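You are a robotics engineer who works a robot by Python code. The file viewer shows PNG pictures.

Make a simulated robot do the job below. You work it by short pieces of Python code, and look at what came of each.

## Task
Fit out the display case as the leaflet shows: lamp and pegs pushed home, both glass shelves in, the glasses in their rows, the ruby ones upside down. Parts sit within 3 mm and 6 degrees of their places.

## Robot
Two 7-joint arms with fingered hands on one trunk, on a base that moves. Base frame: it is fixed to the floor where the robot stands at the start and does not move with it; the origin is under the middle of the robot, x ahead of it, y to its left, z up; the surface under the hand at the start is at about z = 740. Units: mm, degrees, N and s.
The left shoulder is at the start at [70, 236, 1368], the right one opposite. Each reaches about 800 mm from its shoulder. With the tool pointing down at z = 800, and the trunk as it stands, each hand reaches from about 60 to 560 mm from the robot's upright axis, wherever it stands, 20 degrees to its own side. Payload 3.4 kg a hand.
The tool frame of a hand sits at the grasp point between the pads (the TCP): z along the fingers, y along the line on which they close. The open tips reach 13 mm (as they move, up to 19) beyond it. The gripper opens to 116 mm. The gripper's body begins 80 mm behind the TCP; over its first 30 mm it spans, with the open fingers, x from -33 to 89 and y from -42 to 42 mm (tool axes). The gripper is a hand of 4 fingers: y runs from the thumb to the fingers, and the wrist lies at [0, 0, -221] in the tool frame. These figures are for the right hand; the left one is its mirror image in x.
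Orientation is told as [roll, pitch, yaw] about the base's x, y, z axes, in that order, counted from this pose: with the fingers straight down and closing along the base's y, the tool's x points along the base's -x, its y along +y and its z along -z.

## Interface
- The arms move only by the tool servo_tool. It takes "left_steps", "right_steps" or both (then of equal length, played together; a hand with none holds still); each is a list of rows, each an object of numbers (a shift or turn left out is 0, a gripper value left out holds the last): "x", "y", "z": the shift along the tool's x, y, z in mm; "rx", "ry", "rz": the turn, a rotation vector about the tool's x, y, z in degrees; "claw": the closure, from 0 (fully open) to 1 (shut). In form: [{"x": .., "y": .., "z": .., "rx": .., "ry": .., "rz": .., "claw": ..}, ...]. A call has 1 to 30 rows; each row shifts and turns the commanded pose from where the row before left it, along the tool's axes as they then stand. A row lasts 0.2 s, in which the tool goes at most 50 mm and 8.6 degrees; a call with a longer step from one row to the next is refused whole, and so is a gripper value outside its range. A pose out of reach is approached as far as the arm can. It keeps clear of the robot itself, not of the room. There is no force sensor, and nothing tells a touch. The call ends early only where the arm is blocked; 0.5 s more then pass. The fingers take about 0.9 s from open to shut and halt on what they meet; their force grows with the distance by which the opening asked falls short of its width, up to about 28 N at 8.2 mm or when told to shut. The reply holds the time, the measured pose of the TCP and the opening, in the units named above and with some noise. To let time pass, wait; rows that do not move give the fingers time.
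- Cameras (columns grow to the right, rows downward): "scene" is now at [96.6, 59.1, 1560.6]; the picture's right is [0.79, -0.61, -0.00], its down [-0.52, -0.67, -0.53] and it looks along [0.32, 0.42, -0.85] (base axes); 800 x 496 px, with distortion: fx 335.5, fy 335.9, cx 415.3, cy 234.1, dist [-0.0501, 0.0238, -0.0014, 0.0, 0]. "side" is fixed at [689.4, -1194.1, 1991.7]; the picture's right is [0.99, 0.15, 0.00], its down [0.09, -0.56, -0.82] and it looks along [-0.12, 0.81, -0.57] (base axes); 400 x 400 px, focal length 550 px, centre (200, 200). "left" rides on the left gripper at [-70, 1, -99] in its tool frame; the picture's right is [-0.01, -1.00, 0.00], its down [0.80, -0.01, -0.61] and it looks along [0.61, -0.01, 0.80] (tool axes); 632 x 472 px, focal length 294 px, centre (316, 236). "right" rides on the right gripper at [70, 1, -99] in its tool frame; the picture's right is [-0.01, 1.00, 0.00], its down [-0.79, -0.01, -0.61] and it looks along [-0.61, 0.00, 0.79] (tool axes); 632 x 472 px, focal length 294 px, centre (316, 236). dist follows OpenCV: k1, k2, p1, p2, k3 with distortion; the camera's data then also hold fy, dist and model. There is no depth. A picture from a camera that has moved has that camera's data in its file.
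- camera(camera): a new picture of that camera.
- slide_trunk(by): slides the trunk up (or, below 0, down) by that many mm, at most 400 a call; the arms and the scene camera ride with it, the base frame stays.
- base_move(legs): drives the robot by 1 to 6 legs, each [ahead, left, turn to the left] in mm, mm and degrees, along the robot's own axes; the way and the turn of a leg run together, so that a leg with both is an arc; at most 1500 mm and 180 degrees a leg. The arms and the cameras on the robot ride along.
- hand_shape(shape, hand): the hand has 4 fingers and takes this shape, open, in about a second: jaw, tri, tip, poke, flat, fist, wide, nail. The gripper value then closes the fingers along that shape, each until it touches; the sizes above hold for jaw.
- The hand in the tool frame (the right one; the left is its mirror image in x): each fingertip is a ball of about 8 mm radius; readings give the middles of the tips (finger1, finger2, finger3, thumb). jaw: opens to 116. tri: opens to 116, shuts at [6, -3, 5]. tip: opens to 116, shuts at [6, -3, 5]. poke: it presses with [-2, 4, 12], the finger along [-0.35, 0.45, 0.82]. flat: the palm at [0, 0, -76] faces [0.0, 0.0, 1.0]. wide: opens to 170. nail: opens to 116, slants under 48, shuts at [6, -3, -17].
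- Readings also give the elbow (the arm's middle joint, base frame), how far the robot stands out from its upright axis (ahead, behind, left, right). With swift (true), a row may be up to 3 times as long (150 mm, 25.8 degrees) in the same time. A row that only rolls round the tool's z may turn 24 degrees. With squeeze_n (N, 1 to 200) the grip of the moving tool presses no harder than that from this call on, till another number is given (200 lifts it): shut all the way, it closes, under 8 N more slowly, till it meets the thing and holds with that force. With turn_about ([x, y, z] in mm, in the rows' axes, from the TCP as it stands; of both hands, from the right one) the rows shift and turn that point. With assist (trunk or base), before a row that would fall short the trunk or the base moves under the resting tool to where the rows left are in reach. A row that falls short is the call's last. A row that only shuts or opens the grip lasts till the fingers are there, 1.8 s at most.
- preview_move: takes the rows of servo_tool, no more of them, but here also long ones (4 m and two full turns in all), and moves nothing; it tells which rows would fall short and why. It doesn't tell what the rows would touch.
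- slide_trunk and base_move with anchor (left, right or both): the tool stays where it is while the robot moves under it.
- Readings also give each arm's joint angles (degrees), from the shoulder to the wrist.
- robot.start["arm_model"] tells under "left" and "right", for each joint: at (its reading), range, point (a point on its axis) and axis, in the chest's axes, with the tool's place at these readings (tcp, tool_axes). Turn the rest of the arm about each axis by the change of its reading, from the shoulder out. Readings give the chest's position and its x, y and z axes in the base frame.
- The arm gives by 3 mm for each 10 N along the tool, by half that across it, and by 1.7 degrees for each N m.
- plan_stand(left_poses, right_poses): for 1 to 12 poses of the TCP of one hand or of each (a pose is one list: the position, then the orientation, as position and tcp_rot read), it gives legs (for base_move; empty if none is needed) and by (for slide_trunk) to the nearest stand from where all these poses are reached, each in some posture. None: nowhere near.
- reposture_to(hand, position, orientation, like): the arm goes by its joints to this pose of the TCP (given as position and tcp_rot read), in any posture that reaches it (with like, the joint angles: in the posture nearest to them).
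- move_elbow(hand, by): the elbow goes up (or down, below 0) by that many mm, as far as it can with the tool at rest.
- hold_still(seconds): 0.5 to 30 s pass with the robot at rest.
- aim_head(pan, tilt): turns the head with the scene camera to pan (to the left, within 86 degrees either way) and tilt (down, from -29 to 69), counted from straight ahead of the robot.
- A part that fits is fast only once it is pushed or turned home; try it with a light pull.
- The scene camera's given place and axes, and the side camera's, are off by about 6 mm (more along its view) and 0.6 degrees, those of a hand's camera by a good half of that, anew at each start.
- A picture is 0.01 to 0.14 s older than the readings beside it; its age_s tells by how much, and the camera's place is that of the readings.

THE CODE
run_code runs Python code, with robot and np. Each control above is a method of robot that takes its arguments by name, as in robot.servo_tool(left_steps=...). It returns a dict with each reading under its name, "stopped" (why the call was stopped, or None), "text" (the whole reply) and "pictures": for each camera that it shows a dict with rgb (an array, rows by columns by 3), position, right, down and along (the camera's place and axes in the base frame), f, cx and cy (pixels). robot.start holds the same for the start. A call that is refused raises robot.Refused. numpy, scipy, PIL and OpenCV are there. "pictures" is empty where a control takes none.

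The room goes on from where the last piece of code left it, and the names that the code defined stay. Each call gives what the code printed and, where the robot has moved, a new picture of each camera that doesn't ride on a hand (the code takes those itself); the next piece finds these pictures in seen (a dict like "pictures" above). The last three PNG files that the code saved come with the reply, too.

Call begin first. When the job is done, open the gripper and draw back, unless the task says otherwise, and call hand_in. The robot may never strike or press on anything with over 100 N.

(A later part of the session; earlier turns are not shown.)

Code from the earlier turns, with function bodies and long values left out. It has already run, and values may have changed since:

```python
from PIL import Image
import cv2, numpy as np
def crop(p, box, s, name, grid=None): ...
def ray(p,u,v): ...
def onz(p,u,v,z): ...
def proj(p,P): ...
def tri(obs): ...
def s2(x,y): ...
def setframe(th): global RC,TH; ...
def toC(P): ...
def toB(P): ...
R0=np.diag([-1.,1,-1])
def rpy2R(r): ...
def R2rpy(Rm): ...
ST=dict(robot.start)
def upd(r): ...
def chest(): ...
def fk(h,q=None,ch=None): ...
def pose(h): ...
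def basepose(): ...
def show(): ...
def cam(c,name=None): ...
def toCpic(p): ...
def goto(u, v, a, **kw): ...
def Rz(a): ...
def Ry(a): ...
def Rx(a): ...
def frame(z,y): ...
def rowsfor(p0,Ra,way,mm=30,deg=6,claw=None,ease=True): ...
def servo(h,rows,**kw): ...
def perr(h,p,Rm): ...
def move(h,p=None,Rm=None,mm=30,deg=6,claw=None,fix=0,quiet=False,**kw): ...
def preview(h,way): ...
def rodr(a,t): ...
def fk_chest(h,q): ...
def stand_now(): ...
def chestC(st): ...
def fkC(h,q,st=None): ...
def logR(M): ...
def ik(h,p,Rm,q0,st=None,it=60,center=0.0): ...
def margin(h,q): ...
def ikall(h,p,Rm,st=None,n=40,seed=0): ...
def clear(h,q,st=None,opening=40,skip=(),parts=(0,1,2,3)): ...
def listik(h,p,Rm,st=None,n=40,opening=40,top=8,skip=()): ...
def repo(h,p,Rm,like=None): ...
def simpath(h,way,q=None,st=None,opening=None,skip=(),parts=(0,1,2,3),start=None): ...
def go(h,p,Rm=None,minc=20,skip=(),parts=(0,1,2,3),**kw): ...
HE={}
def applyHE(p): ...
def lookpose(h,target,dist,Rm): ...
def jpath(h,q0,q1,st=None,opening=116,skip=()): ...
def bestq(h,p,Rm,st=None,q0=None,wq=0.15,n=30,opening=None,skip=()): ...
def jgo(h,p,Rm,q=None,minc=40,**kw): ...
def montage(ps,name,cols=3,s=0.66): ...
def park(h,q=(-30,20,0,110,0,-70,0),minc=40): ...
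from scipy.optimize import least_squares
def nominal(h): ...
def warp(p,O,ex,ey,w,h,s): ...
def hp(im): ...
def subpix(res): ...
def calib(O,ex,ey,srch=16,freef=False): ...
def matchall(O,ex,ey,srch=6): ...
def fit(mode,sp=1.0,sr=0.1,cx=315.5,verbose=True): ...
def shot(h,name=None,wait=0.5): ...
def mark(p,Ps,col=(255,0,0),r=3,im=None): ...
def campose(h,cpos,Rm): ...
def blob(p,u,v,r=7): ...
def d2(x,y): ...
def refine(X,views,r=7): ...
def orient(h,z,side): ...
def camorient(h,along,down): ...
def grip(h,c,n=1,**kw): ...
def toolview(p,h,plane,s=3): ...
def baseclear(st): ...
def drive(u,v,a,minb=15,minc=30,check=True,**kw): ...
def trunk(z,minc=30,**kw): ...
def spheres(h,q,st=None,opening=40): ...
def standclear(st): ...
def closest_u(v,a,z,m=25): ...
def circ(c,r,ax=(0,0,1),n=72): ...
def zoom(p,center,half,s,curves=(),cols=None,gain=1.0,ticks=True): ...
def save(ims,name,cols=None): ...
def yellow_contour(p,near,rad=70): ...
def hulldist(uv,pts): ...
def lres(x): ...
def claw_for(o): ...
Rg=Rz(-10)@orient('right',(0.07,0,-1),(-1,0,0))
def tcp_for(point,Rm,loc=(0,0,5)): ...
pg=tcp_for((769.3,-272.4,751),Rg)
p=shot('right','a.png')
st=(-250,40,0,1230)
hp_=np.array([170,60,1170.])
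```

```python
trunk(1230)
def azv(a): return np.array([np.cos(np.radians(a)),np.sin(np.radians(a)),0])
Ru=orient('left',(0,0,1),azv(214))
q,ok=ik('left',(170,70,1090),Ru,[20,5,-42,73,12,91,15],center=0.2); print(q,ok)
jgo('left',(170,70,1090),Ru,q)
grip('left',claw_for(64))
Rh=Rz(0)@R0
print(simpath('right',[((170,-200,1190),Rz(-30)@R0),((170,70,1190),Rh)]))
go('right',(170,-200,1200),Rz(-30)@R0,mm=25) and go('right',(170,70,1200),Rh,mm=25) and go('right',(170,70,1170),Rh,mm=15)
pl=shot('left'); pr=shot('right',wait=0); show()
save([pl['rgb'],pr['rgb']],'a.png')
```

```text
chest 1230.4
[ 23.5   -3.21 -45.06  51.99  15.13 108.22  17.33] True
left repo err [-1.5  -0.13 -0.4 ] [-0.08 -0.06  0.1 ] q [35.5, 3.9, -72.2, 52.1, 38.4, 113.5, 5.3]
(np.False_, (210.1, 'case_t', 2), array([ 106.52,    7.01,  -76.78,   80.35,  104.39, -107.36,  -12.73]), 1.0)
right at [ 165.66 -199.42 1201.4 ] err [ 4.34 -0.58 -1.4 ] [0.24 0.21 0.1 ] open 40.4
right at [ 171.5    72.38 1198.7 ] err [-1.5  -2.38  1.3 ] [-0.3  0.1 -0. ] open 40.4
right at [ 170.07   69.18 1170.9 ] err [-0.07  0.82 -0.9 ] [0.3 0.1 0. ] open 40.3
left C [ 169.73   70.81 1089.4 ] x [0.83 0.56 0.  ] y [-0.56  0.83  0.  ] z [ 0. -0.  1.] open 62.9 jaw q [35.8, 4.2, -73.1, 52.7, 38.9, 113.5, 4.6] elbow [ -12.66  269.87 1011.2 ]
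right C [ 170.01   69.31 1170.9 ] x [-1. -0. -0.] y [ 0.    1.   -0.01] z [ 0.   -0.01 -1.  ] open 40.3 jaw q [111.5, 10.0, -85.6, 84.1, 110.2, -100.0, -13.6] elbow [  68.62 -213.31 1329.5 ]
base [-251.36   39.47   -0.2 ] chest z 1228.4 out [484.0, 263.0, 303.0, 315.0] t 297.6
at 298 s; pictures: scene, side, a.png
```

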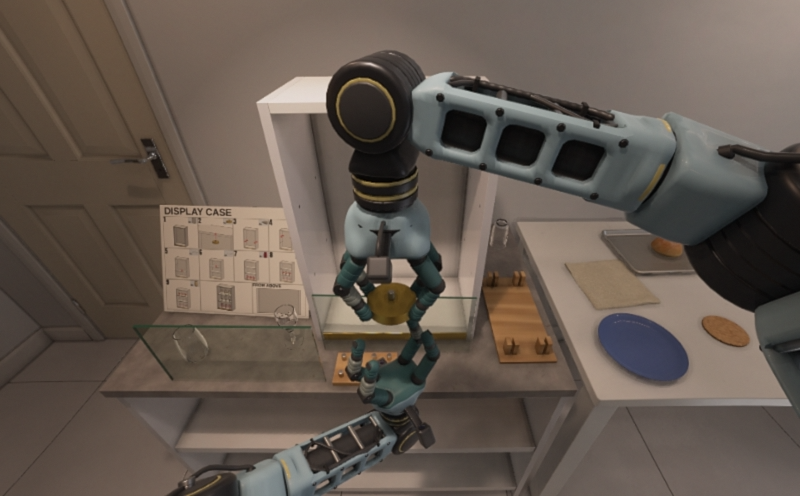

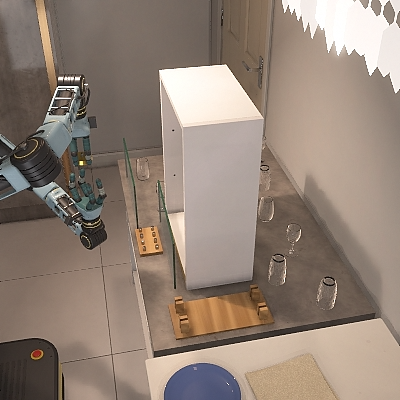

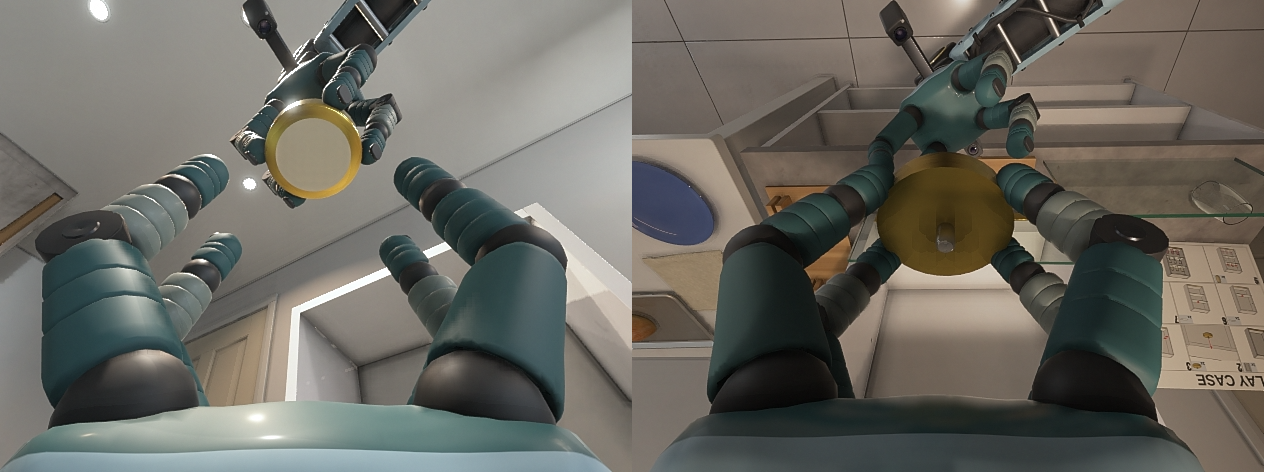

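```python
from scipy.ndimage import map_coordinates
def edgefit(views,model,x0,prior=None,ranges=(5,3,2),thr=6,verbose=True,step=None):
    x=np.array(x0,float); x0=x.copy(); sm=[cv2.GaussianBlur(p['rgb'].astype(np.float32),(0,0),0.6) for p in views]
    for rg in ranges:
        data=[]
        for p,im in zip(views,sm):
            cs=model(x,p); dd=[]
            for cu in cs:
                w=1.0
                if isinstance(cu,tuple): cu,mask=cu
                else: mask=np.ones(len(cu),bool)
                uv=proj(p,cu); t=np.gradient(uv,axis=0); t/=np.linalg.norm(t,axis=1)[:,None]+1e-9; n=np.c_[-t[:,1],t[:,0]]
                ss=np.arange(-rg-1,rg+1.01,0.25); Q=uv[:,None]+ss[None,:,None]*n[:,None]
                v=np.stack([map_coordinates(im[...,k],[Q[...,1],Q[...,0]],order=1,mode='nearest') for k in range(3)],-1)
                g=np.linalg.norm(v[:,8:]-v[:,:-8],axis=2)*0.5+np.linalg.norm(v[:,6:-2]-v[:,2:-6],axis=2); s2_=ss[4:-4]
                k=(g*np.exp(-0.5*(s2_/(rg*1.2))**2)).argmax(1); ok=mask&(g[np.arange(len(k)),k]>thr)&(k>0)&(k<g.shape[1]-1)&(uv[:,0]>3)&(uv[:,0]<628)&(uv[:,1]>3)&(uv[:,1]<468)
                dd.append((ok,uv+s2_[k][:,None]*n,n))
            data.append(dd)
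        def res(x):
            r=[]
            for p,dd in zip(views,data):
                for cu,(ok,e,n) in zip(model(x,p),dd):
                    if isinstance(cu,tuple): cu=cu[0]
                    r.append(((proj(p,cu)-e)*n).sum(1)[ok])
            return np.concatenate(r)
        f=(lambda d:np.r_[res(x0+d),d/np.array(prior)]) if prior is not None else (lambda d:res(x0+d))
        so=least_squares(f,x-x0,loss='cauchy',f_scale=0.5 if rg>2 else 0.35,diff_step=None,x_scale=1.0); x=x0+so.x
    r=res(x)
    if verbose: print('edgefit',x,'n',len(r),'med',round(float(np.median(np.abs(r))),2),'inl',round(float((np.abs(r)<0.7).mean()),2))
    return x
def axis_from(a,b,base=np.eye(3)): return base@Rx(a)@Ry(b)@np.array([0,0,1.])
def cylsil(p,c0,c1,r,n=8):
    ax=(c1-c0)/np.linalg.norm(c1-c0); d=p['position']-c0; d-=ax*(d@ax); D=np.linalg.norm(d); d/=D; s=np.cross(ax,d); t=np.linspace(0.15,0.85,n)[:,None]
    return [c0+(c1-c0)*t+r*(d*r/D+k*s*np.sqrt(1-(r/D)**2)) for k in(-1,1)]
def facing(p,cu,c): return ((cu-c)*(p['position']-cu)).sum(1)>0
def lampmodel(x,p):
    top=x[:3]; a=axis_from(x[3],x[4]); r,hh,rl,dl,hp2=x[5:10] if len(x)>5 else LAMP
    T=circ(top,r,a); Bm=circ(top-hh*a,r,a); hgt=(p['position']-top)@a
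    if hgt>0: return [T,(Bm,facing(p,Bm,top-hh*a))]+cylsil(p,top,top+hp2*a,4)
    if hgt>-hh: return [(T,facing(p,T,top)),(Bm,facing(p,Bm,top-hh*a))]+cylsil(p,top,top+hp2*a,4)
    return [Bm,circ(top-(hh+dl)*a,rl,a),(T,facing(p,T,top))]
def curves(model,x,p):
    out=[]
    for cu in model(x,p):
        if isinstance(cu,tuple):
            cu,m=cu; idx=np.where(m)[0]
            for seg in np.split(idx,np.where(np.diff(idx)>1)[0]+1):
                if len(seg)>1: out.append(cu[seg])
        else: out.append(cu)
    return out
x0=[171,70,1170,0,4,29,14,24,0,10]
x=edgefit([pl,pr],lampmodel,x0,prior=[5,5,5,5,5,1,2,3,1,1],ranges=(8,5,3,2))
save([zoom(pl,x[:3]-[0,0,8],75,4,curves(lampmodel,x,pl)),zoom(pr,x[:3]-[0,0,4],75,4,curves(lampmodel,x,pr),gain=1.6)],'a.png')
```

```text
edgefit [ 170.14   70.5  1172.6    -1.31    3.22   29.05   12.31   22.12    3.34   10.  ] n 268 med 0.25 inl 0.82
at 298 s; pictures: a.png
```

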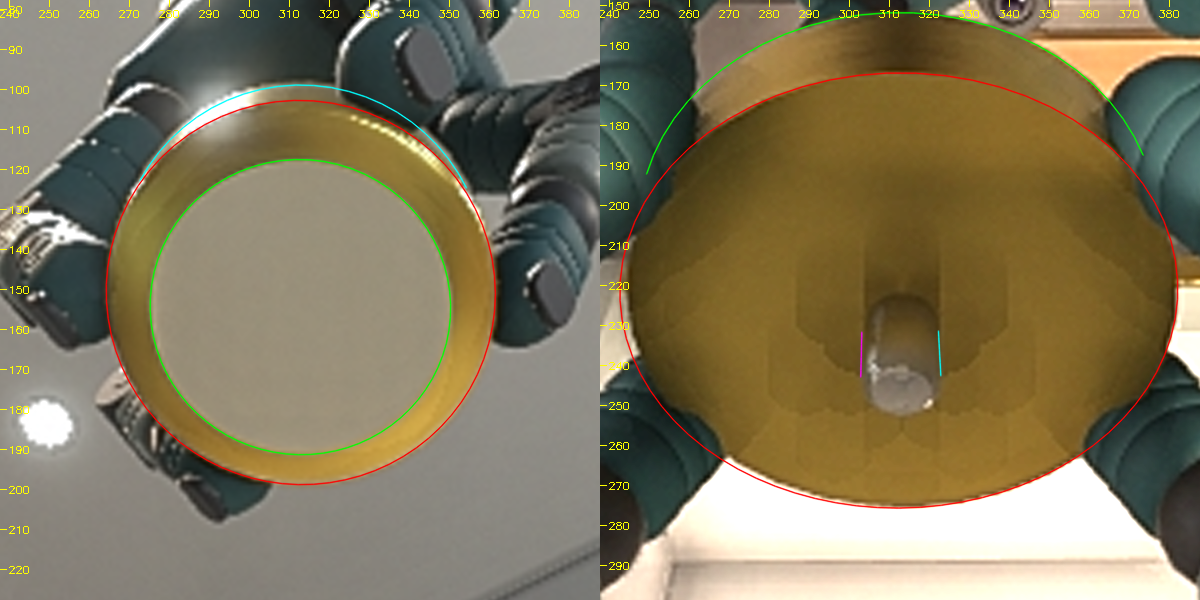

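```python
LAMP=(28.8,12.3,22.1,3.3,10)
top=x[:3].copy(); ax=axis_from(x[3],x[4]); Ru=orient('left',ax,azv(214))
tgt=top-13.5*ax
go('left',tgt-25*ax,Ru,mm=15,fix=1)
pl=shot('left'); pr=shot('right',wait=0)
x=edgefit([pl,pr],lampmodel,x[:5],prior=[5,5,5,3,3])
top=x[:3].copy(); tgt=top-13.5*ax
go('left',tgt,Ru,mm=6,fix=1)
pl=shot('left'); pr=shot('right',wait=0)
x=edgefit([pl,pr],lampmodel,x[:5],prior=[5,5,5,3,3])
print('lamp top in left tool',pl['R'].T@(x[:3]-pl['tcp']))
save([zoom(pl,(316,220),(150,110),2.1),zoom(pr,(316,220),(150,110),2.1,gain=1.6)],'a.png')
```

```text
left at [ 167.19   69.21 1133.7 ] err [0.78 0.41 0.47] [ 0.1  -0.29 -0.35] open 62.9
edgefit [ 170.1    70.8  1172.38   -0.73    2.42] n 273 med 0.27 inl 0.8
left at [ 170.53   71.79 1159.8 ] err [-1.19 -1.3  -0.9 ] [0.04 0.15 0.14] open 62.9
edgefit [ 170.7    70.3  1171.5    -0.71    1.88] n 264 med 0.47 inl 0.67
lamp top in left tool [-0.81 -0.58 12.1 ]
at 305 s; pictures: scene, side, a.png
```

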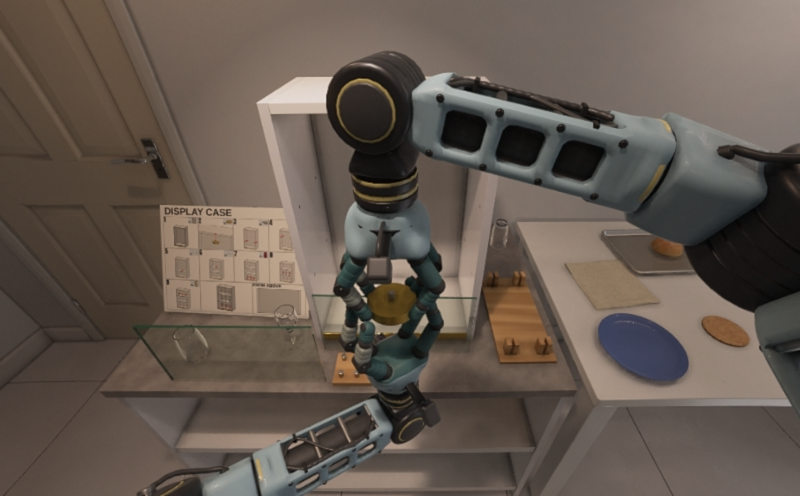

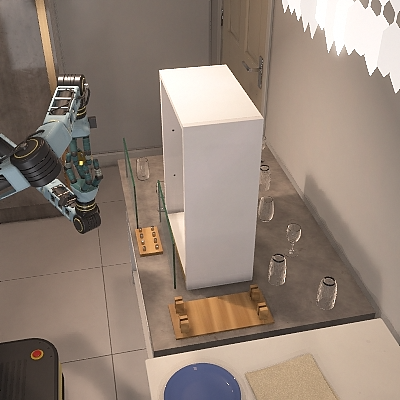

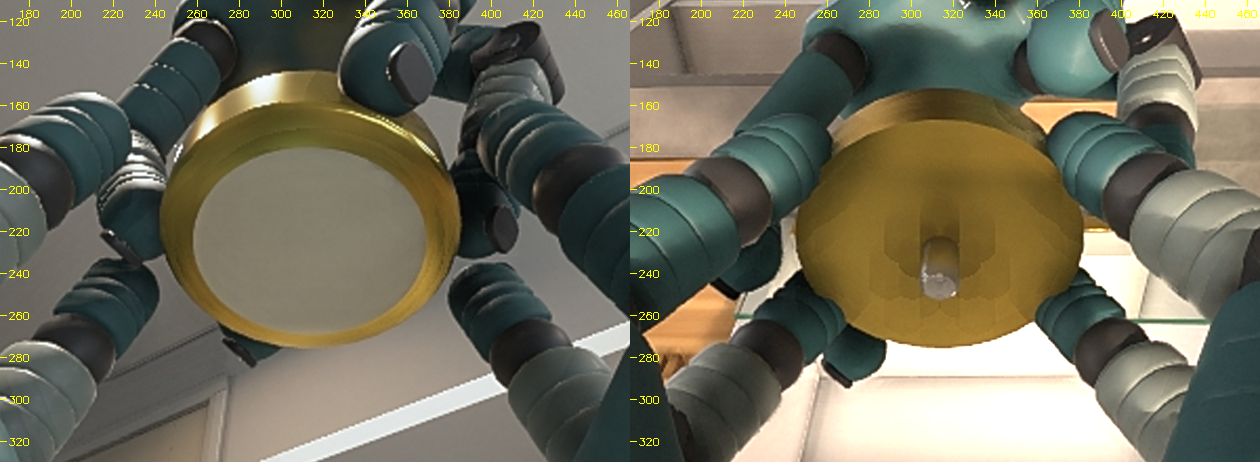

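```python
servo('left',[{'z':-1.0},{}])
print(grip('left',1,squeeze_n=15),ST['left_fingertips'],pose('left')[0],ST['right_opening'])
pl=shot('left'); pr=shot('right',wait=0)
save([zoom(pl,(316,220),(150,110),2.1),zoom(pr,(316,220),(150,110),2.1,gain=1.6)],'a.png')
```

```text
41.4 [[-18.6, 27.0, 4.8], [19.1, 28.2, 4.1], [19.1, -28.5, 4.0], [-19.5, -28.8, 4.4]] [ 169.24   71.21 1161.2 ] 40.3
at 308 s; pictures: scene, side, a.png
```

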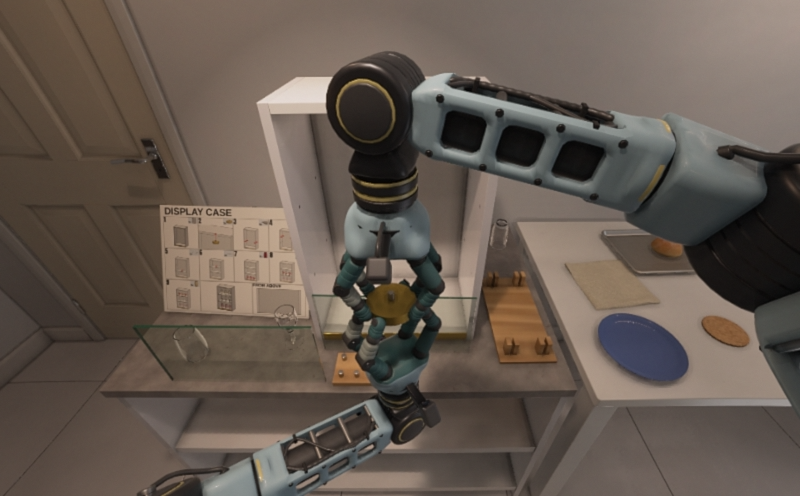

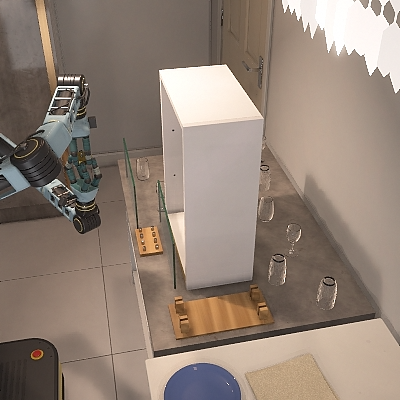

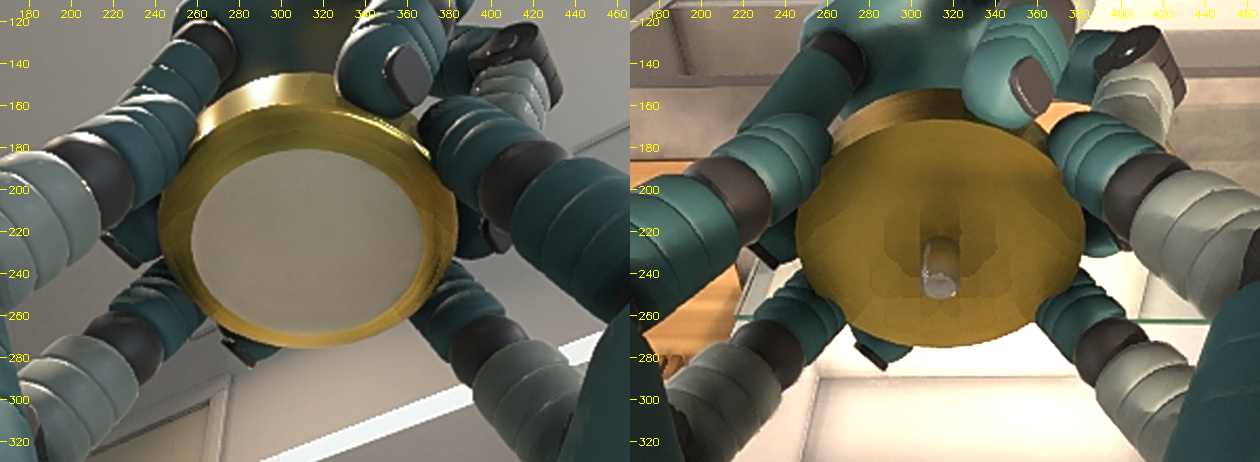

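```python
servo('right',[{'claw':claw_for(60)}])
p0,Rr=pose('right'); go('right',p0+[0,0,45],Rr,mm=10)
pr1=shot('right'); pl1=shot('left',wait=0); print(ST['left_opening'])
go('right',p0+[0,-150,70],Rr,mm=25)
upd(robot.hand_shape(shape='wide',hand='right'))
def lookat(h,cpos,target,up=(0,0,1),row=235.5):
    d=np.array(target,float)-cpos; d/=np.linalg.norm(d); Rm=camorient(h,d,-np.array(up,float))
    rt=Rm@HE[h][1][:,0]; Rm=rodr(rt,np.arctan((row-235.5)/294))@Rm
    return campose(h,cpos,Rm),Rm
lt=pose('left')[0]
for up in((0,0,1),(0,0,-1)):
    pp,Rm=lookat('right',np.array([130,-160,1190.]),lt+[0,0,12],up,150); print(pp,Rm[:,2]); listik('right',pp,Rm,top=3)
```

```text
right at [ 171.94   69.32 1215.  ] err [-1.26  0.05  1.7 ] [-0.1 -0.  -0. ] open 60.6
41.4
right at [ 171.6   -82.12 1241.8 ] err [-0.92  1.49 -0.1 ] [-0.1 -0.  -0. ] open 60.6
[ 147.59  -43.   1150.39] [0.16 0.94 0.29]
  [ -2   6   7 122 109 -76  27] m 22 elb [-164. -231.  958.] (234.8, 'case_r', 3) (305.6, 'case_r', 1)
  [ 34  72 -58 122  15  43 142] m 22 elb [-110. -451. 1150.] (234.8, 'case_r', 3) (305.6, 'case_r', 1)
  [ 52  74 -78 122  23  44 135] m 22 elb [ -99. -454. 1173.] (234.8, 'case_r', 3) (305.6, 'case_r', 1)
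[ 152.9   -39.38 1212.22] [ 0.15  0.89 -0.43]
  [  37   37   -8  126   99  -83 -110] m 18 elb [ -28. -361. 1071.] (229.2, 'case_r', 3) (292.7, 'case_r', 1)
  [-23 116  32 126  -8  36  20] m 18 elb [-108. -437. 1344.] (229.2, 'case_r', 3) (292.7, 'case_r', 1)
  [  55   66  -36  126  121  -57 -120] m 18 elb [ -66. -441. 1177.] (229.2, 'case_r', 3) (292.7, 'case_t', 1)
at 316 s; pictures: scene, side
```

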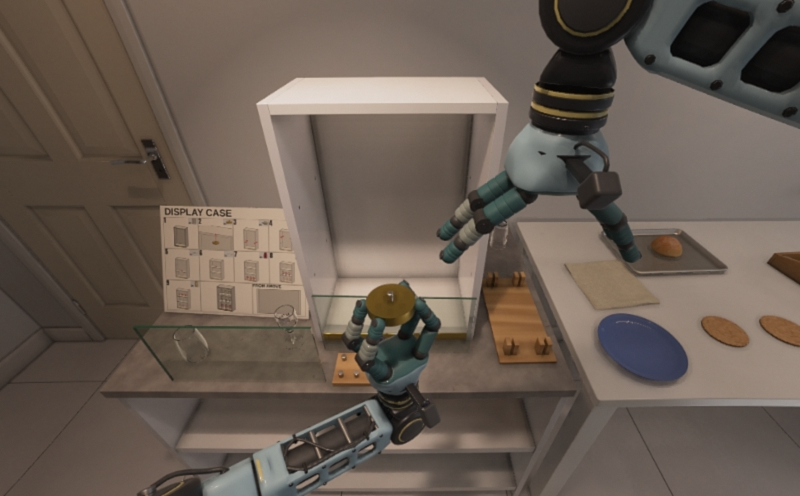

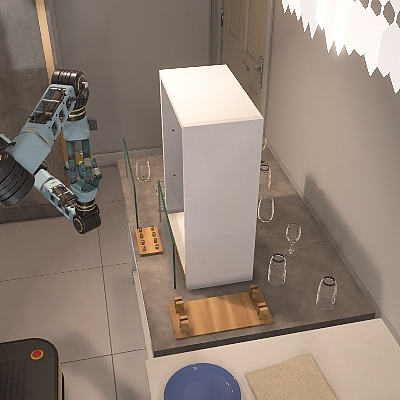

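```python
upd(robot.hand_shape(shape='jaw',hand='right')); grip('right',0.9)
p0,Rr=pose('right'); go('right',(150,-220,1200),Rr)
Ru=orient('left',(0,0,1),azv(190))
go('left',(250,130,1250),Ru,mm=20)
cp=np.array([90,-20,1262.]); pp,Rm=lookat('right',cp,(250,130,1265),(0,0,1),110); print(pp,Rm[:,2]); s=listik('right',pp,Rm,top=4)
st2=(-60,30,0,1230)
pp2,Rm2=lookat('right',np.array([310,-60,1280.]),(533,94,1300),(0,0,1),110); print(pp2); s=listik('right',pp2,Rm2,st2,top=4,opening=12)
s=listik('left',(533,94,1295),Ru,st2,top=3,skip=('case_t',)); show()
```

```text
right at [ 149.16 -221.05 1198.8 ] err [0.84 1.05 1.2 ] [0. 0. 0.] open 11.7
left at [ 248.91  130.17 1250.1 ] err [ 1.09 -0.17 -0.1 ] [ 0.08  0.12 -0.2 ] open 41.0
[ 173.66   61.6  1218.3 ] [0.7  0.66 0.26]
  [ 10  24 -39 143  -3 -30 118] m 1 elb [-116. -293.  983.] (246.7, 'case_t', 3) (368.4, 'case_r', 1)
  [ 21  34 -47 143 161  32 -38] m 1 elb [ -79. -335. 1017.] (246.7, 'case_t', 3) (366.7, 'table', 0)
  [  88   48 -106  143  -39  -58 -159] m 1 elb [  20. -384. 1217.] (246.7, 'case_t', 3) (368.4, 'case_r', 1)
  [ 106   43 -122  143  -39  -66 -148] m 1 elb [  31. -365. 1278.] (246.7, 'case_t', 3) (367.0, 'case_r', 1)
[ 406.82    9.67 1243.39]
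  [ 11  21 -31 140  -5 -31 118] m 4 elb [  84. -290.  978.] (41.3, 'case_r', 3) (152.1, 'case_r', 1)
  [  6  13 -28 140   5 -30 101] m 4 elb [  66. -256.  965.] (41.3, 'case_r', 3) (152.1, 'case_r', 1)
  [ 28  40 -46 141 153  37 -24] m 3 elb [ 134. -366. 1043.] (41.3, 'case_r', 3) (152.1, 'case_r', 1)
  [ 42  48 -58 141 147  43  -8] m 3 elb [ 157. -392. 1089.] (41.3, 'case_r', 3) (152.1, 'case_r', 1)
  [ 65  -3 -61  31  52  97  50] m 18 elb [ 263.  224. 1129.] (60.9, 'case_b', 2) (66.2, 'case_b', 1)
  [  62   -6  -47   30 -142  -95 -127] m 17 elb [ 258.  216. 1120.] (60.7, 'case_b', 2) (66.1, 'case_b', 1)
  [ 59  -9 -33  30  24  93  56] m 14 elb [ 253.  207. 1115.] (60.7, 'case_b', 2) (66.0, 'case_b', 1)
left C [ 248.91  130.17 1250.1 ] x [0.98 0.18 0.  ] y [-0.18  0.98 -0.  ] z [-0.  0.  1.] open 41.0 jaw q [47.7, 18.0, -63.5, 73.7, 48.9, 92.7, 32.6] elbow [  27.83  338.33 1063.3 ]
right C [ 149.25 -221.09 1199.  ] x [-1. -0. -0.] y [ 0.  1. -0.] z [ 0. -0. -1.] open 11.7 jaw q [122.1, 62.1, -92.3, 109.4, 113.2, -109.1, -39.4] elbow [ -54.45 -422.9  1313.5 ]
base [-251.36   39.47   -0.2 ] chest z 1231.9 out [552.0, 263.0, 371.0, 531.0] t 326.7
at 327 s; pictures: scene, side
```

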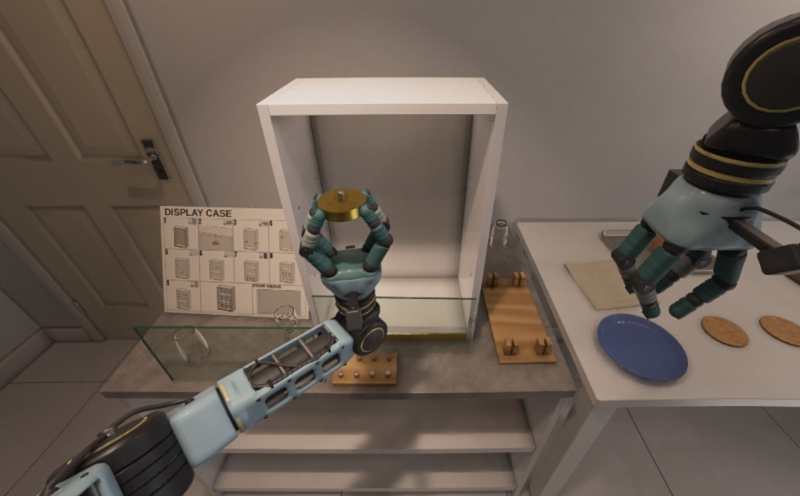

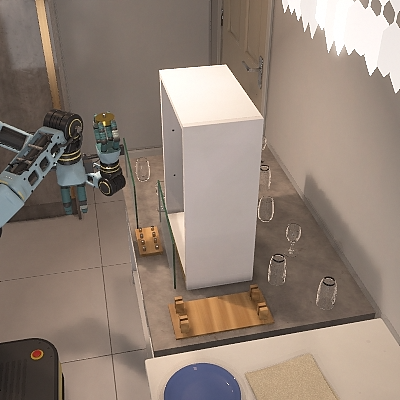

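```python
def armarm(ql,qr,st=None,ol=None,orr=None):
    A=spheres('left',ql,st,ST['left_opening'] if ol is None else ol); B=spheres('right',qr,st,ST['right_opening'] if orr is None else orr)
    return float((np.linalg.norm(A[:,None,:3]-B[None,:,:3],axis=2)-A[:,None,3]-B[None,:,3]).min())
def selfclear(h,q,st=None):
    S=spheres(h,q,st,ST[h+'_opening']); S=S[4:]; c,A=chestC(st or stand_now()); P=(S[:,:3]-c)@A
    d=lambda lo,hi:(np.linalg.norm(np.maximum(0,np.maximum(np.array(lo)-P,P-np.array(hi))),axis=1)-S[:,3]).min()
    return float(min(d((-100,-150,-160),(130,150,80)),d((-240,-115,-1400),(-50,115,0)),d((-30,-80,80),(130,80,280))))
def occl(cpos,target,S,skip_end=25):
    d=np.array(target)-cpos; L_=np.linalg.norm(d); d/=L_; t=np.clip((S[:,:3]-cpos)@d,0,L_-skip_end)
    return float((np.linalg.norm(S[:,:3]-cpos-t[:,None]*d,axis=1)-S[:,3]).min())
def observer(h,cposs,target,qo,st=None,rows=(90,140),q0=None,top=3,rolls=range(0,360,30),oo=None):
    out=[]; o='left' if h=='right' else 'right'; q0=np.array(ST[h+'_joint angles'] if q0 is None else q0,float)
    seeds=[q0,np.array([40,40,-50,100,0,-50,0.]),np.array([40,40,-50,100,60,-50,-90.]),np.array([30,40,-50,100,0,40,60.]),np.array([40,40,-50,100,-60,-50,90.])]
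    for cp in cposs:
        cp=np.array(cp,float); d=np.array(target)-cp; d/=np.linalg.norm(d)
        for roll in rolls:
            up=rodr(d,np.radians(roll))@(np.array([0,0,1.]) if abs(d[2])<0.95 else np.array([1.,0,0]))
            for row in rows:
                pp,Rm=lookat(h,cp,target,up,row)
                for sd in seeds:
                    q,ok=ik(h,pp,Rm,sd,st,it=40,center=0.2)
                    if not ok: continue
                    c=clear(h,q,st,ST[h+'_opening']); aa=armarm(q,qo,st,None,oo) if h=='left' else armarm(qo,q,st,oo,None); sc_=selfclear(h,q,st)
                    score=min(margin(h,q),20)+min(c[0],50)*0.6+min(aa,60)*0.6+min(sc_,50)*0.5-0.05*np.abs(q-q0).max()
                    out.append((score,pp,Rm,q,(tuple(cp),roll,row,round(margin(h,q)),c,round(aa),round(sc_))))
    out.sort(key=lambda t:-t[0])
    for t in out[:top]: print(round(t[0]),t[1],np.round(t[3]),t[4])
    return out
st2=(-40,30,0,1230)
ql,ok=ik('left',(533,94,1290),Ru,ST['left_joint angles'],st2,center=0.2); print(ql,ok)
ob=observer('right',[(310,-60,1270),(300,-20,1270)],(533,94,1300),ql,st2,top=6)
```

```text
[ 57.33   0.66 -52.84  44.9   42.55  91.5   46.32] True
83 [ 399.6    25.42 1254.43] [ 137.   10. -138.  142.   -9. -104.  -93.] ((np.float64(310.0), np.float64(-60.0), np.float64(1270.0)), 30, 140, 2, (43.5, 'case_t', 3), 60, 69)
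83 [ 383.55   72.05 1259.33] [ 137.    5. -118.  138.   19. -101.  -75.] ((np.float64(300.0), np.float64(-20.0), np.float64(1270.0)), 60, 90, 6, (49.3, 'case_t', 3), 62, 31)
82 [ 394.77   61.14 1268.5 ] [ 140.   -1. -119.  133.   26. -107.  -69.] ((np.float64(300.0), np.float64(-20.0), np.float64(1270.0)), 60, 140, 8, (37.7, 'case_t', 3), 59, 40)
82 [ 394.77   61.14 1268.5 ] [  75.   15.  -86.  133.  -30. -104. -132.] ((np.float64(300.0), np.float64(-20.0), np.float64(1270.0)), 60, 140, 11, (37.7, 'case_t', 3), 59, 40)
81 [ 399.6    25.42 1254.43] [  83.   39.  -99.  142.  -38.  -82. -140.] ((np.float64(310.0), np.float64(-60.0), np.float64(1270.0)), 30, 140, 2, (43.5, 'case_t', 3), 60, 69)
81 [ 399.6    25.42 1254.43] [  81.   40.  -97.  142.  -39.  -81. -141.] ((np.float64(310.0), np.float64(-60.0), np.float64(1270.0)), 30, 140, 2, (43.5, 'case_t', 3), 60, 69)
at 327 s; pictures: none, as the robot has not moved
```

```python
st2=(-130,40,-25,1200); print(baseclear(st2))
ql,ok=ik('left',(533,94,1290),Ru,ST['left_joint angles'],st2,center=0.2); print(ql,ok,clear('left',ql,st2,45,('case_t',)),fkC('left',ql,st2)[2][3])
ob=observer('right',[(310,-60,1265),(300,-20,1265)],(533,94,1300),ql,st2,top=6)
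```

```text
(132, 'counter')
[ 50.96  30.48 -36.75  57.82  46.36  85.57  45.39] True (54.3, 'case_l', 1) [ 271.01  249.6  1064.85]
105 [ 379.03   43.53 1255.87] [ 119.    4. -111.  109.  -12.  -58.  -78.] ((np.float64(310.0), np.float64(-60.0), np.float64(1265.0)), 60, 90, 27, (54.0, 'case_t', 3), 68, 126)
105 [ 383.72   72.13 1256.52] [  90.   -3.  -89.  103.  -14.  -65. -114.] ((np.float64(300.0), np.float64(-20.0), np.float64(1265.0)), 60, 90, 20, (50.9, 'case_t', 3), 60, 105)
105 [ 383.72   72.13 1256.52] [  89.   -3.  -89.  103.  -14.  -64. -114.] ((np.float64(300.0), np.float64(-20.0), np.float64(1265.0)), 60, 90, 20, (50.9, 'case_t', 3), 60, 105)
105 [ 379.03   43.53 1255.87] [  91.    9.  -90.  109.  -15.  -51. -109.] ((np.float64(310.0), np.float64(-60.0), np.float64(1265.0)), 60, 90, 32, (54.0, 'case_t', 3), 68, 136)
105 [ 379.03   43.53 1255.87] [  87.    9.  -87.  109.  -15.  -50. -113.] ((np.float64(310.0), np.float64(-60.0), np.float64(1265.0)), 60, 90, 32, (54.0, 'case_t', 3), 68, 136)
104 [ 372.99   46.38 1281.83] [ 117.    7. -100.  110.    2.  -53.  -65.] ((np.float64(310.0), np.float64(-60.0), np.float64(1265.0)), 90, 90, 30, (47.2, 'case_t', 3), 96, 123)
at 327 s; pictures: none, as the robot has not moved
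```

```python
def jgo(h,p,Rm,q=None,minc=40,mina=30,**kw):
    q=bestq(h,p,Rm,**kw) if q is None else np.array(q,float)
    if q is None: print('no ik'); return False
    q0=np.array(ST[h+'_joint angles'],float); c=jpath(h,q0,q,opening=ST[h+'_opening'])
    o='left' if h=='right' else 'right'; qo=ST[o+'_joint angles']
    aa=min((armarm(q0+(q-q0)*t,qo) if h=='left' else armarm(qo,q0+(q-q0)*t)) for t in np.linspace(0,1,20))
    if c[0]<minc or aa<mina: print('NOT MOVED: joint path clearance',c,aa,np.round(q)); return False
    return repo(h,p,Rm,q)
def qgo(h,q,**kw):
    pp,Rm,_,_=fkC(h,q); return jgo(h,pp,Rm,q,**kw)
qr=ob[3][3]
drive(-340,40,-25); trunk(1200)
qgo('right',qr)
bu,bv,ba=basepose()
go('left',(bu+130+533,bv-40+94,1262),Ru,mm=20)
pl=shot('left'); pr=shot('right',wait=0); show()
lt=pl['tcp']+pl['R']@np.array([-0.8,-0.5,12.5])
x=edgefit([pl,pr],lampmodel,[*lt,0,0],prior=[5,5,5,4,4])
print('in tool',pl['R'].T@(x[:3]-pl['tcp']))
save([zoom(pl,x[:3],75,4,curves(lampmodel,x,pl)),zoom(pr,x[:3],50,6,curves(lampmodel,x,pr),gain=1.3)],'a.png'); Image.fromarray(pr['rgb']).save('b.png')
```

```text
base [-341.72   49.24  -25.2 ]
chest 1200.6
NOT MOVED: joint path clearance (209.3, 'case_r', 3) -29.712352342735947 [  91.    9.  -90.  109.  -15.  -51. -109.]
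left at [ 321.77  105.13 1261.3 ] err [-0.58 -1.85  0.7 ] [ 0.2   0.04 -0.2 ] open 40.7
left C [ 323.64  105.81 1260.7 ] x [0.98 0.18 0.  ] y [-0.18  0.98 -0.  ] z [-0.  0.  1.] open 40.7 jaw q [53.7, 34.5, -49.4, 55.9, 56.3, 93.3, 43.3] elbow [  62.41  266.04 1071.5 ]
right C [ -87.93 -363.98 1165.9 ] x [-0.91  0.42  0.  ] y [ 0.42  0.91 -0.  ] z [-0. -0. -1.] open 11.7 jaw q [121.8, 62.0, -92.1, 109.2, 113.3, -109.4, -39.3] elbow [-355.07 -464.5  1282.2 ]
base [-341.81   49.28  -25.2 ] chest z 1198.1 out [636.0, 263.0, 447.0, 530.0] t 335.1
edgefit [ 323.76  105.33 1273.42    0.06   -0.39] n 160 med 0.26 inl 0.82
in tool [ 0.62 -0.09 12.97]
at 335 s; pictures: scene, side, a.png, b.png
```

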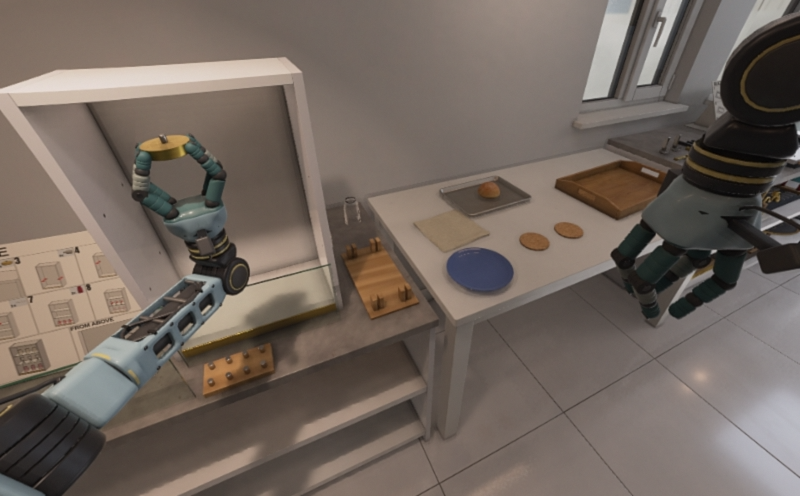

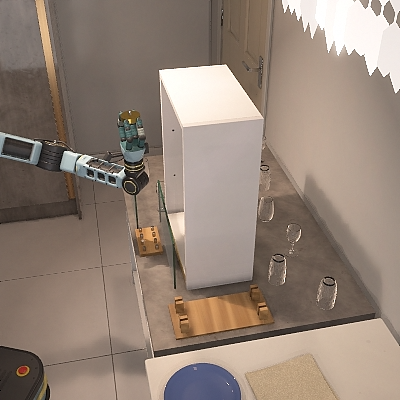

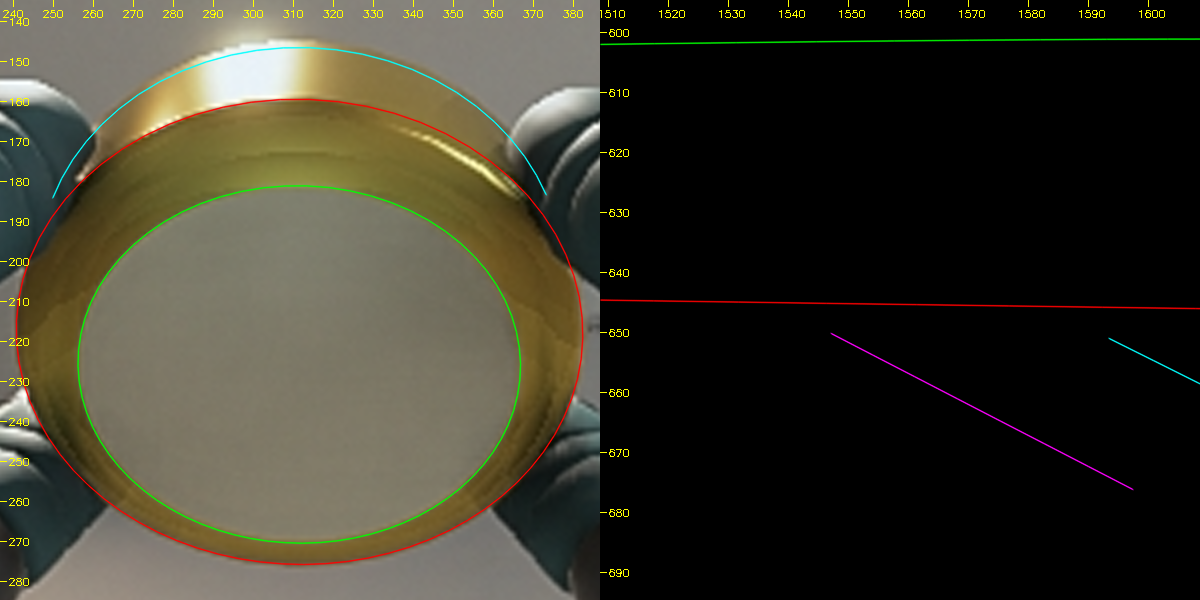

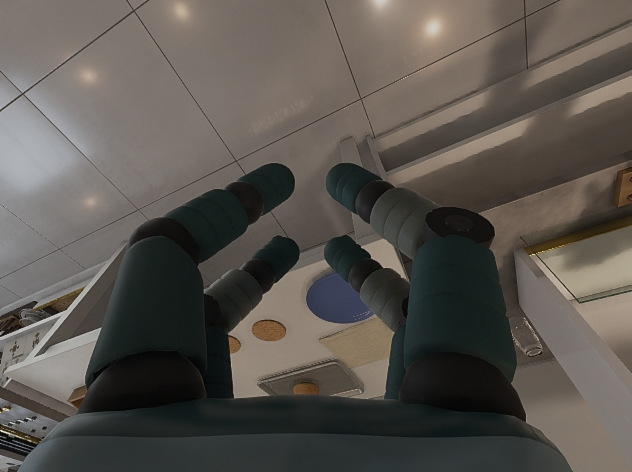

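```python
qgo('right',qr)
pl=shot('left'); pr=shot('right',wait=0)
x=edgefit([pl,pr],lampmodel,x,prior=[5,5,5,4,4])
print('in tool',pl['R'].T@(x[:3]-pl['tcp']))
save([zoom(pl,x[:3],75,4,curves(lampmodel,x,pl)),zoom(pr,x[:3],50,6,curves(lampmodel,x,pr)+[[x[:3]+[0,0,10]]],gain=1.3)],'a.png'); save([pl['rgb'],pr['rgb']],'b.png')
```

```text
REFUSED it found no way there; nothing moved
edgefit [ 323.81  105.27 1273.43    0.12   -0.35] n 161 med 0.25 inl 0.81
in tool [ 0.64 -0.09 12.99]
at 336 s; pictures: scene, side, a.png, b.png
```

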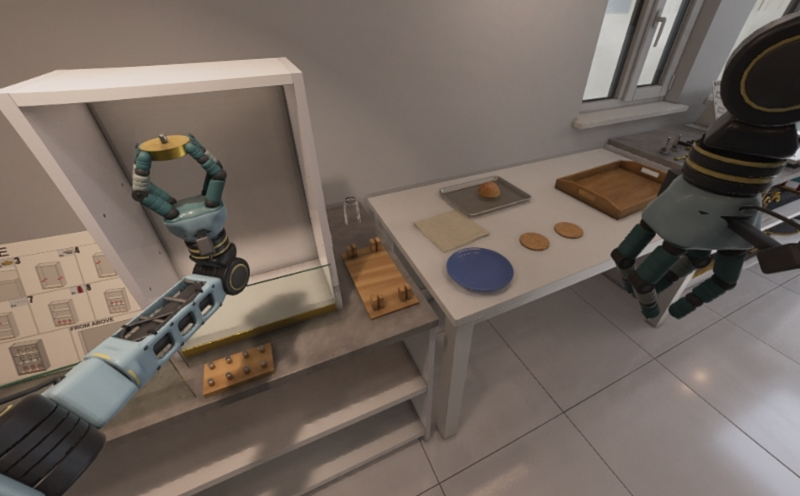

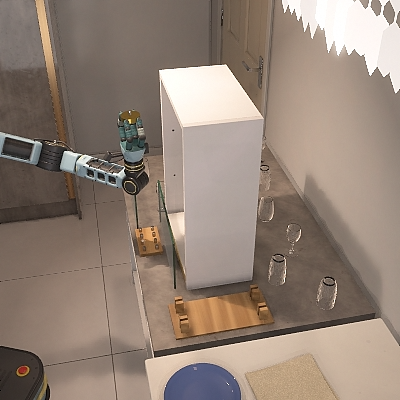

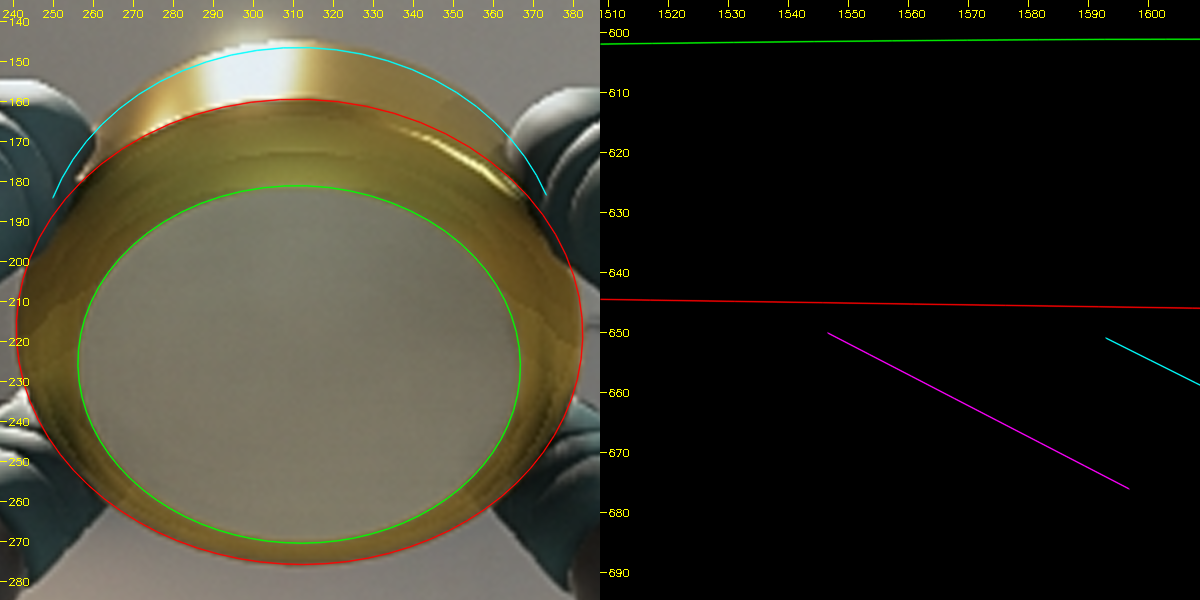

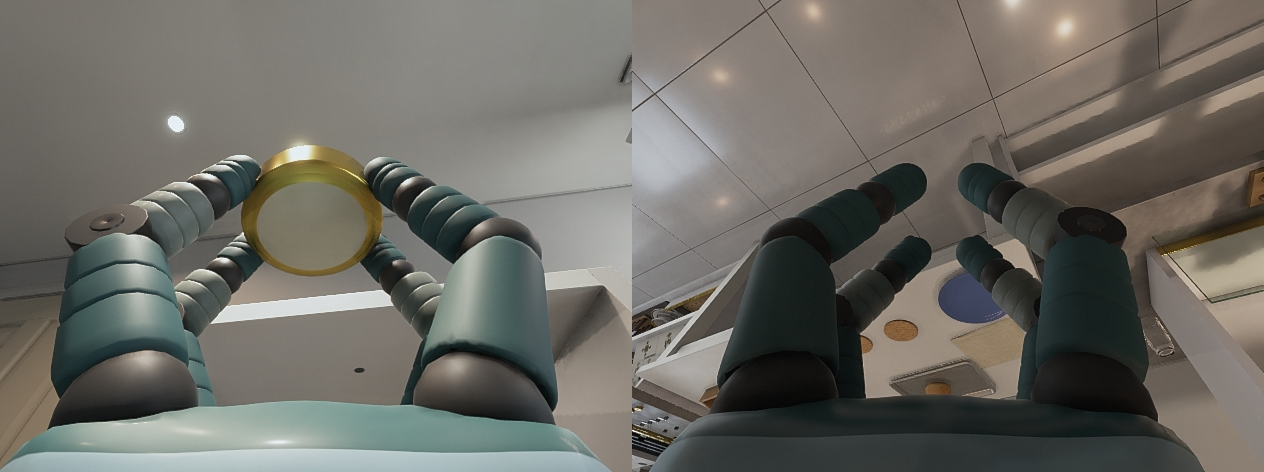

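```python
def jgo(h,p,Rm,q=None,minc=40,mina=30,**kw):
    q=bestq(h,p,Rm,**kw) if q is None else np.array(q,float)
    if q is None: print('no ik'); return False
    q0=np.array(ST[h+'_joint angles'],float); c=jpath(h,q0,q,opening=ST[h+'_opening'])
    o='left' if h=='right' else 'right'; qo=ST[o+'_joint angles']
    aa=min((armarm(q0+(q-q0)*t,qo) if h=='left' else armarm(qo,q0+(q-q0)*t)) for t in np.linspace(0,1,20))
    if c[0]<minc or aa<mina: print('NOT MOVED: joint path clearance',c,aa,np.round(q)); return False
    for n in range(1,7):
        dev=0
        for k in range(n):
            Pq=np.array([fkC(h,q0+(q-q0)*(k+t)/n)[0] for t in np.linspace(0,1,9)])
            dev=max(dev,np.linalg.norm(Pq-np.linspace(Pq[0],Pq[-1],9),axis=1).max()/90,(min(Pq[0,2],Pq[-1,2])-Pq[:,2].min())/30)
        if dev<1: break
    for k in range(1,n):
        qk=q0+(q-q0)*k/n; pk,Rk,_,_=fkC(h,qk)
        if not repo(h,pk,Rk,qk): return False
    return repo(h,p,Rm,q)
if qgo('right',qr):
    pl=shot('left'); pr=shot('right',wait=0)
    x=edgefit([pl,pr],lampmodel,x,prior=[5,5,5,4,4])
    print('in tool',pl['R'].T@(x[:3]-pl['tcp']))
    save([zoom(pr,x[:3],60,7,curves(lampmodel,x,pr)+[[x[:3]+[0,0,10]]],gain=1.3)],'a.png'); save([pl['rgb'],pr['rgb']],'b.png')
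```

```text
right repo err [ 0.5  -0.85  0.35] [-0.02 -0.46  0.18] q [105.3, 35.0, -89.0, 109.9, 48.6, -82.6, -74.0]
REFUSED it found no way there; nothing moved
at 337 s; pictures: scene, side
```

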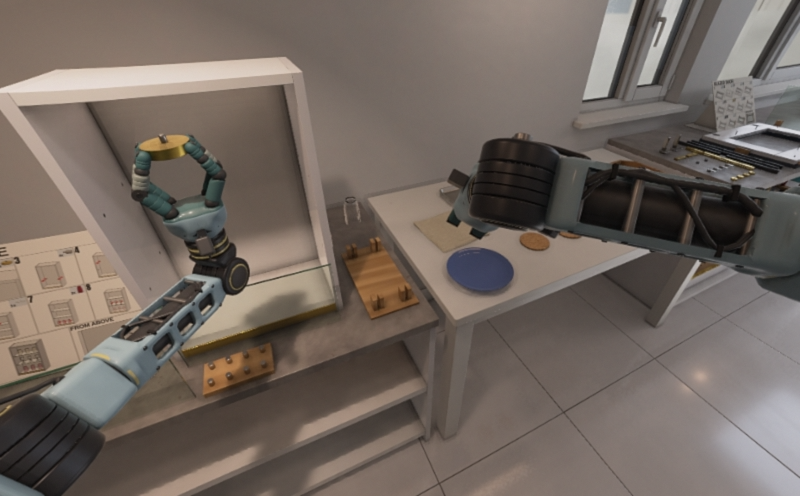

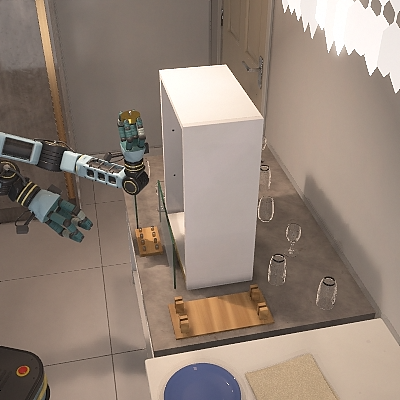

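```python
pp,Rm,_,_=fkC('right',qr); print(pp,Rm[:,2],Rm[:,0]); show()
print(preview('right',[(pp,Rm)])); print(simpath('right',[(pp,Rm)]))
print(R2rpy(RC@Rm), armarm(ST['left_joint angles'],qr))
```

```text
[ 167.23   51.03 1253.87] [0.89 0.41 0.22] [ 0.27 -0.84  0.47]
left C [ 323.6   105.71 1260.9 ] x [ 0.98  0.18 -0.  ] y [-0.18  0.98 -0.  ] z [0. 0. 1.] open 40.6 jaw q [53.7, 34.6, -49.4, 56.1, 56.4, 93.2, 43.2] elbow [  61.16  266.41 1072.1 ]
right C [ 157.18 -290.59 1175.2 ] x [-0.63 -0.68 -0.38] y [-0.22  0.62 -0.75] z [ 0.75 -0.39 -0.54] open 11.7 jaw q [105.3, 35.0, -89.0, 109.9, 48.6, -82.6, -74.0] elbow [-225.13 -418.85 1264.1 ]
base [-341.81   49.28  -25.2 ] chest z 1198.0 out [636.0, 263.0, 448.0, 427.0] t 337.4
every row is in reach
right fingertips at the last pose, as now bent (base frame): [[158.0, 94.0, 1252.0], [137.0, 120.0, 1234.0], [123.0, 126.0, 1258.0], [144.0, 99.0, 1276.0]]
(True, (253.6, 'case_t', 3), array([ 114.58,    5.22, -107.56,  108.81,  -12.56,  -56.57,  -82.89]), 23.842331284817817)
[-104.48   28.21  128.52] 84.26135194808774
at 337 s; pictures: scene, side
```

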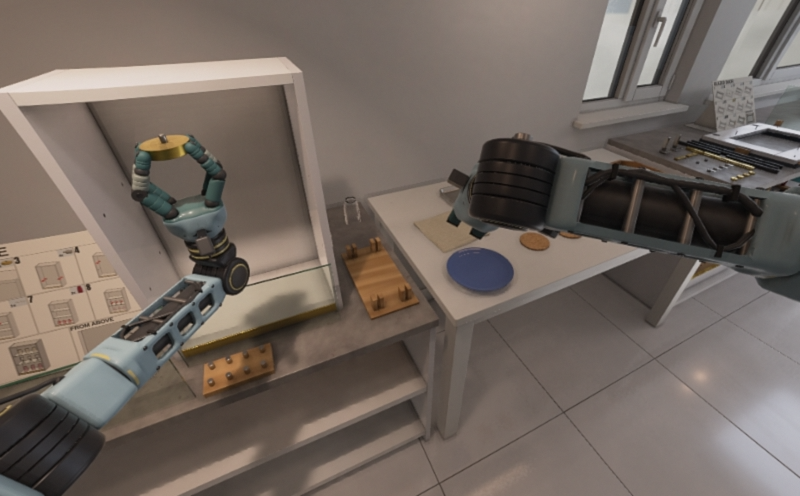

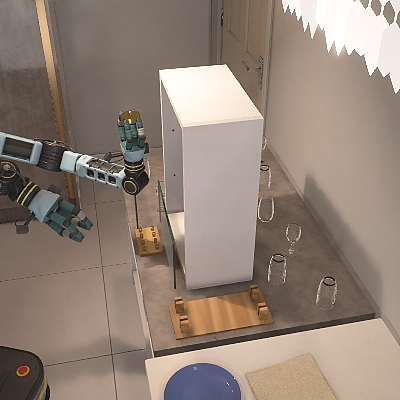

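```python
go('right',pp,Rm)
pl=shot('left'); pr=shot('right',wait=0)
x=edgefit([pl,pr],lampmodel,x,prior=[5,5,5,4,4])
print('in tool',pl['R'].T@(x[:3]-pl['tcp']))
save([zoom(pr,x[:3],60,7,curves(lampmodel,x,pr)+[[x[:3]+[0,0,10]]],gain=1.3)],'a.png'); save([pl['rgb'],pr['rgb']],'b.png'); show()
```

```text
right at [ 164.77   50.54 1253.8 ] err [2.46 0.49 0.07] [-0.03  0.38 -0.18] open 11.7
edgefit [ 323.59  106.16 1273.48   -0.18   -0.22] n 229 med 0.26 inl 0.73
in tool [ 0.76 -0.04 13.13]
left C [ 323.24  105.32 1261.1 ] x [ 0.98  0.18 -0.  ] y [-0.18  0.98 -0.  ] z [0. 0. 1.] open 40.6 jaw q [53.6, 34.5, -49.5, 55.8, 56.3, 93.4, 43.3] elbow [  63.12  267.05 1073.2 ]
right C [ 164.87   50.51 1253.7 ] x [ 0.27 -0.84  0.47] y [ 0.38 -0.36 -0.85] z [0.88 0.41 0.23] open 11.7 jaw q [114.8, 4.8, -107.7, 109.8, -12.9, -58.2, -82.8] elbow [-147.01 -301.17 1309.4 ]
base [-341.81   49.28  -25.2 ] chest z 1200.6 out [636.0, 263.0, 448.0, 298.0] t 343.2
at 343 s; pictures: scene, side, a.png, b.png
```

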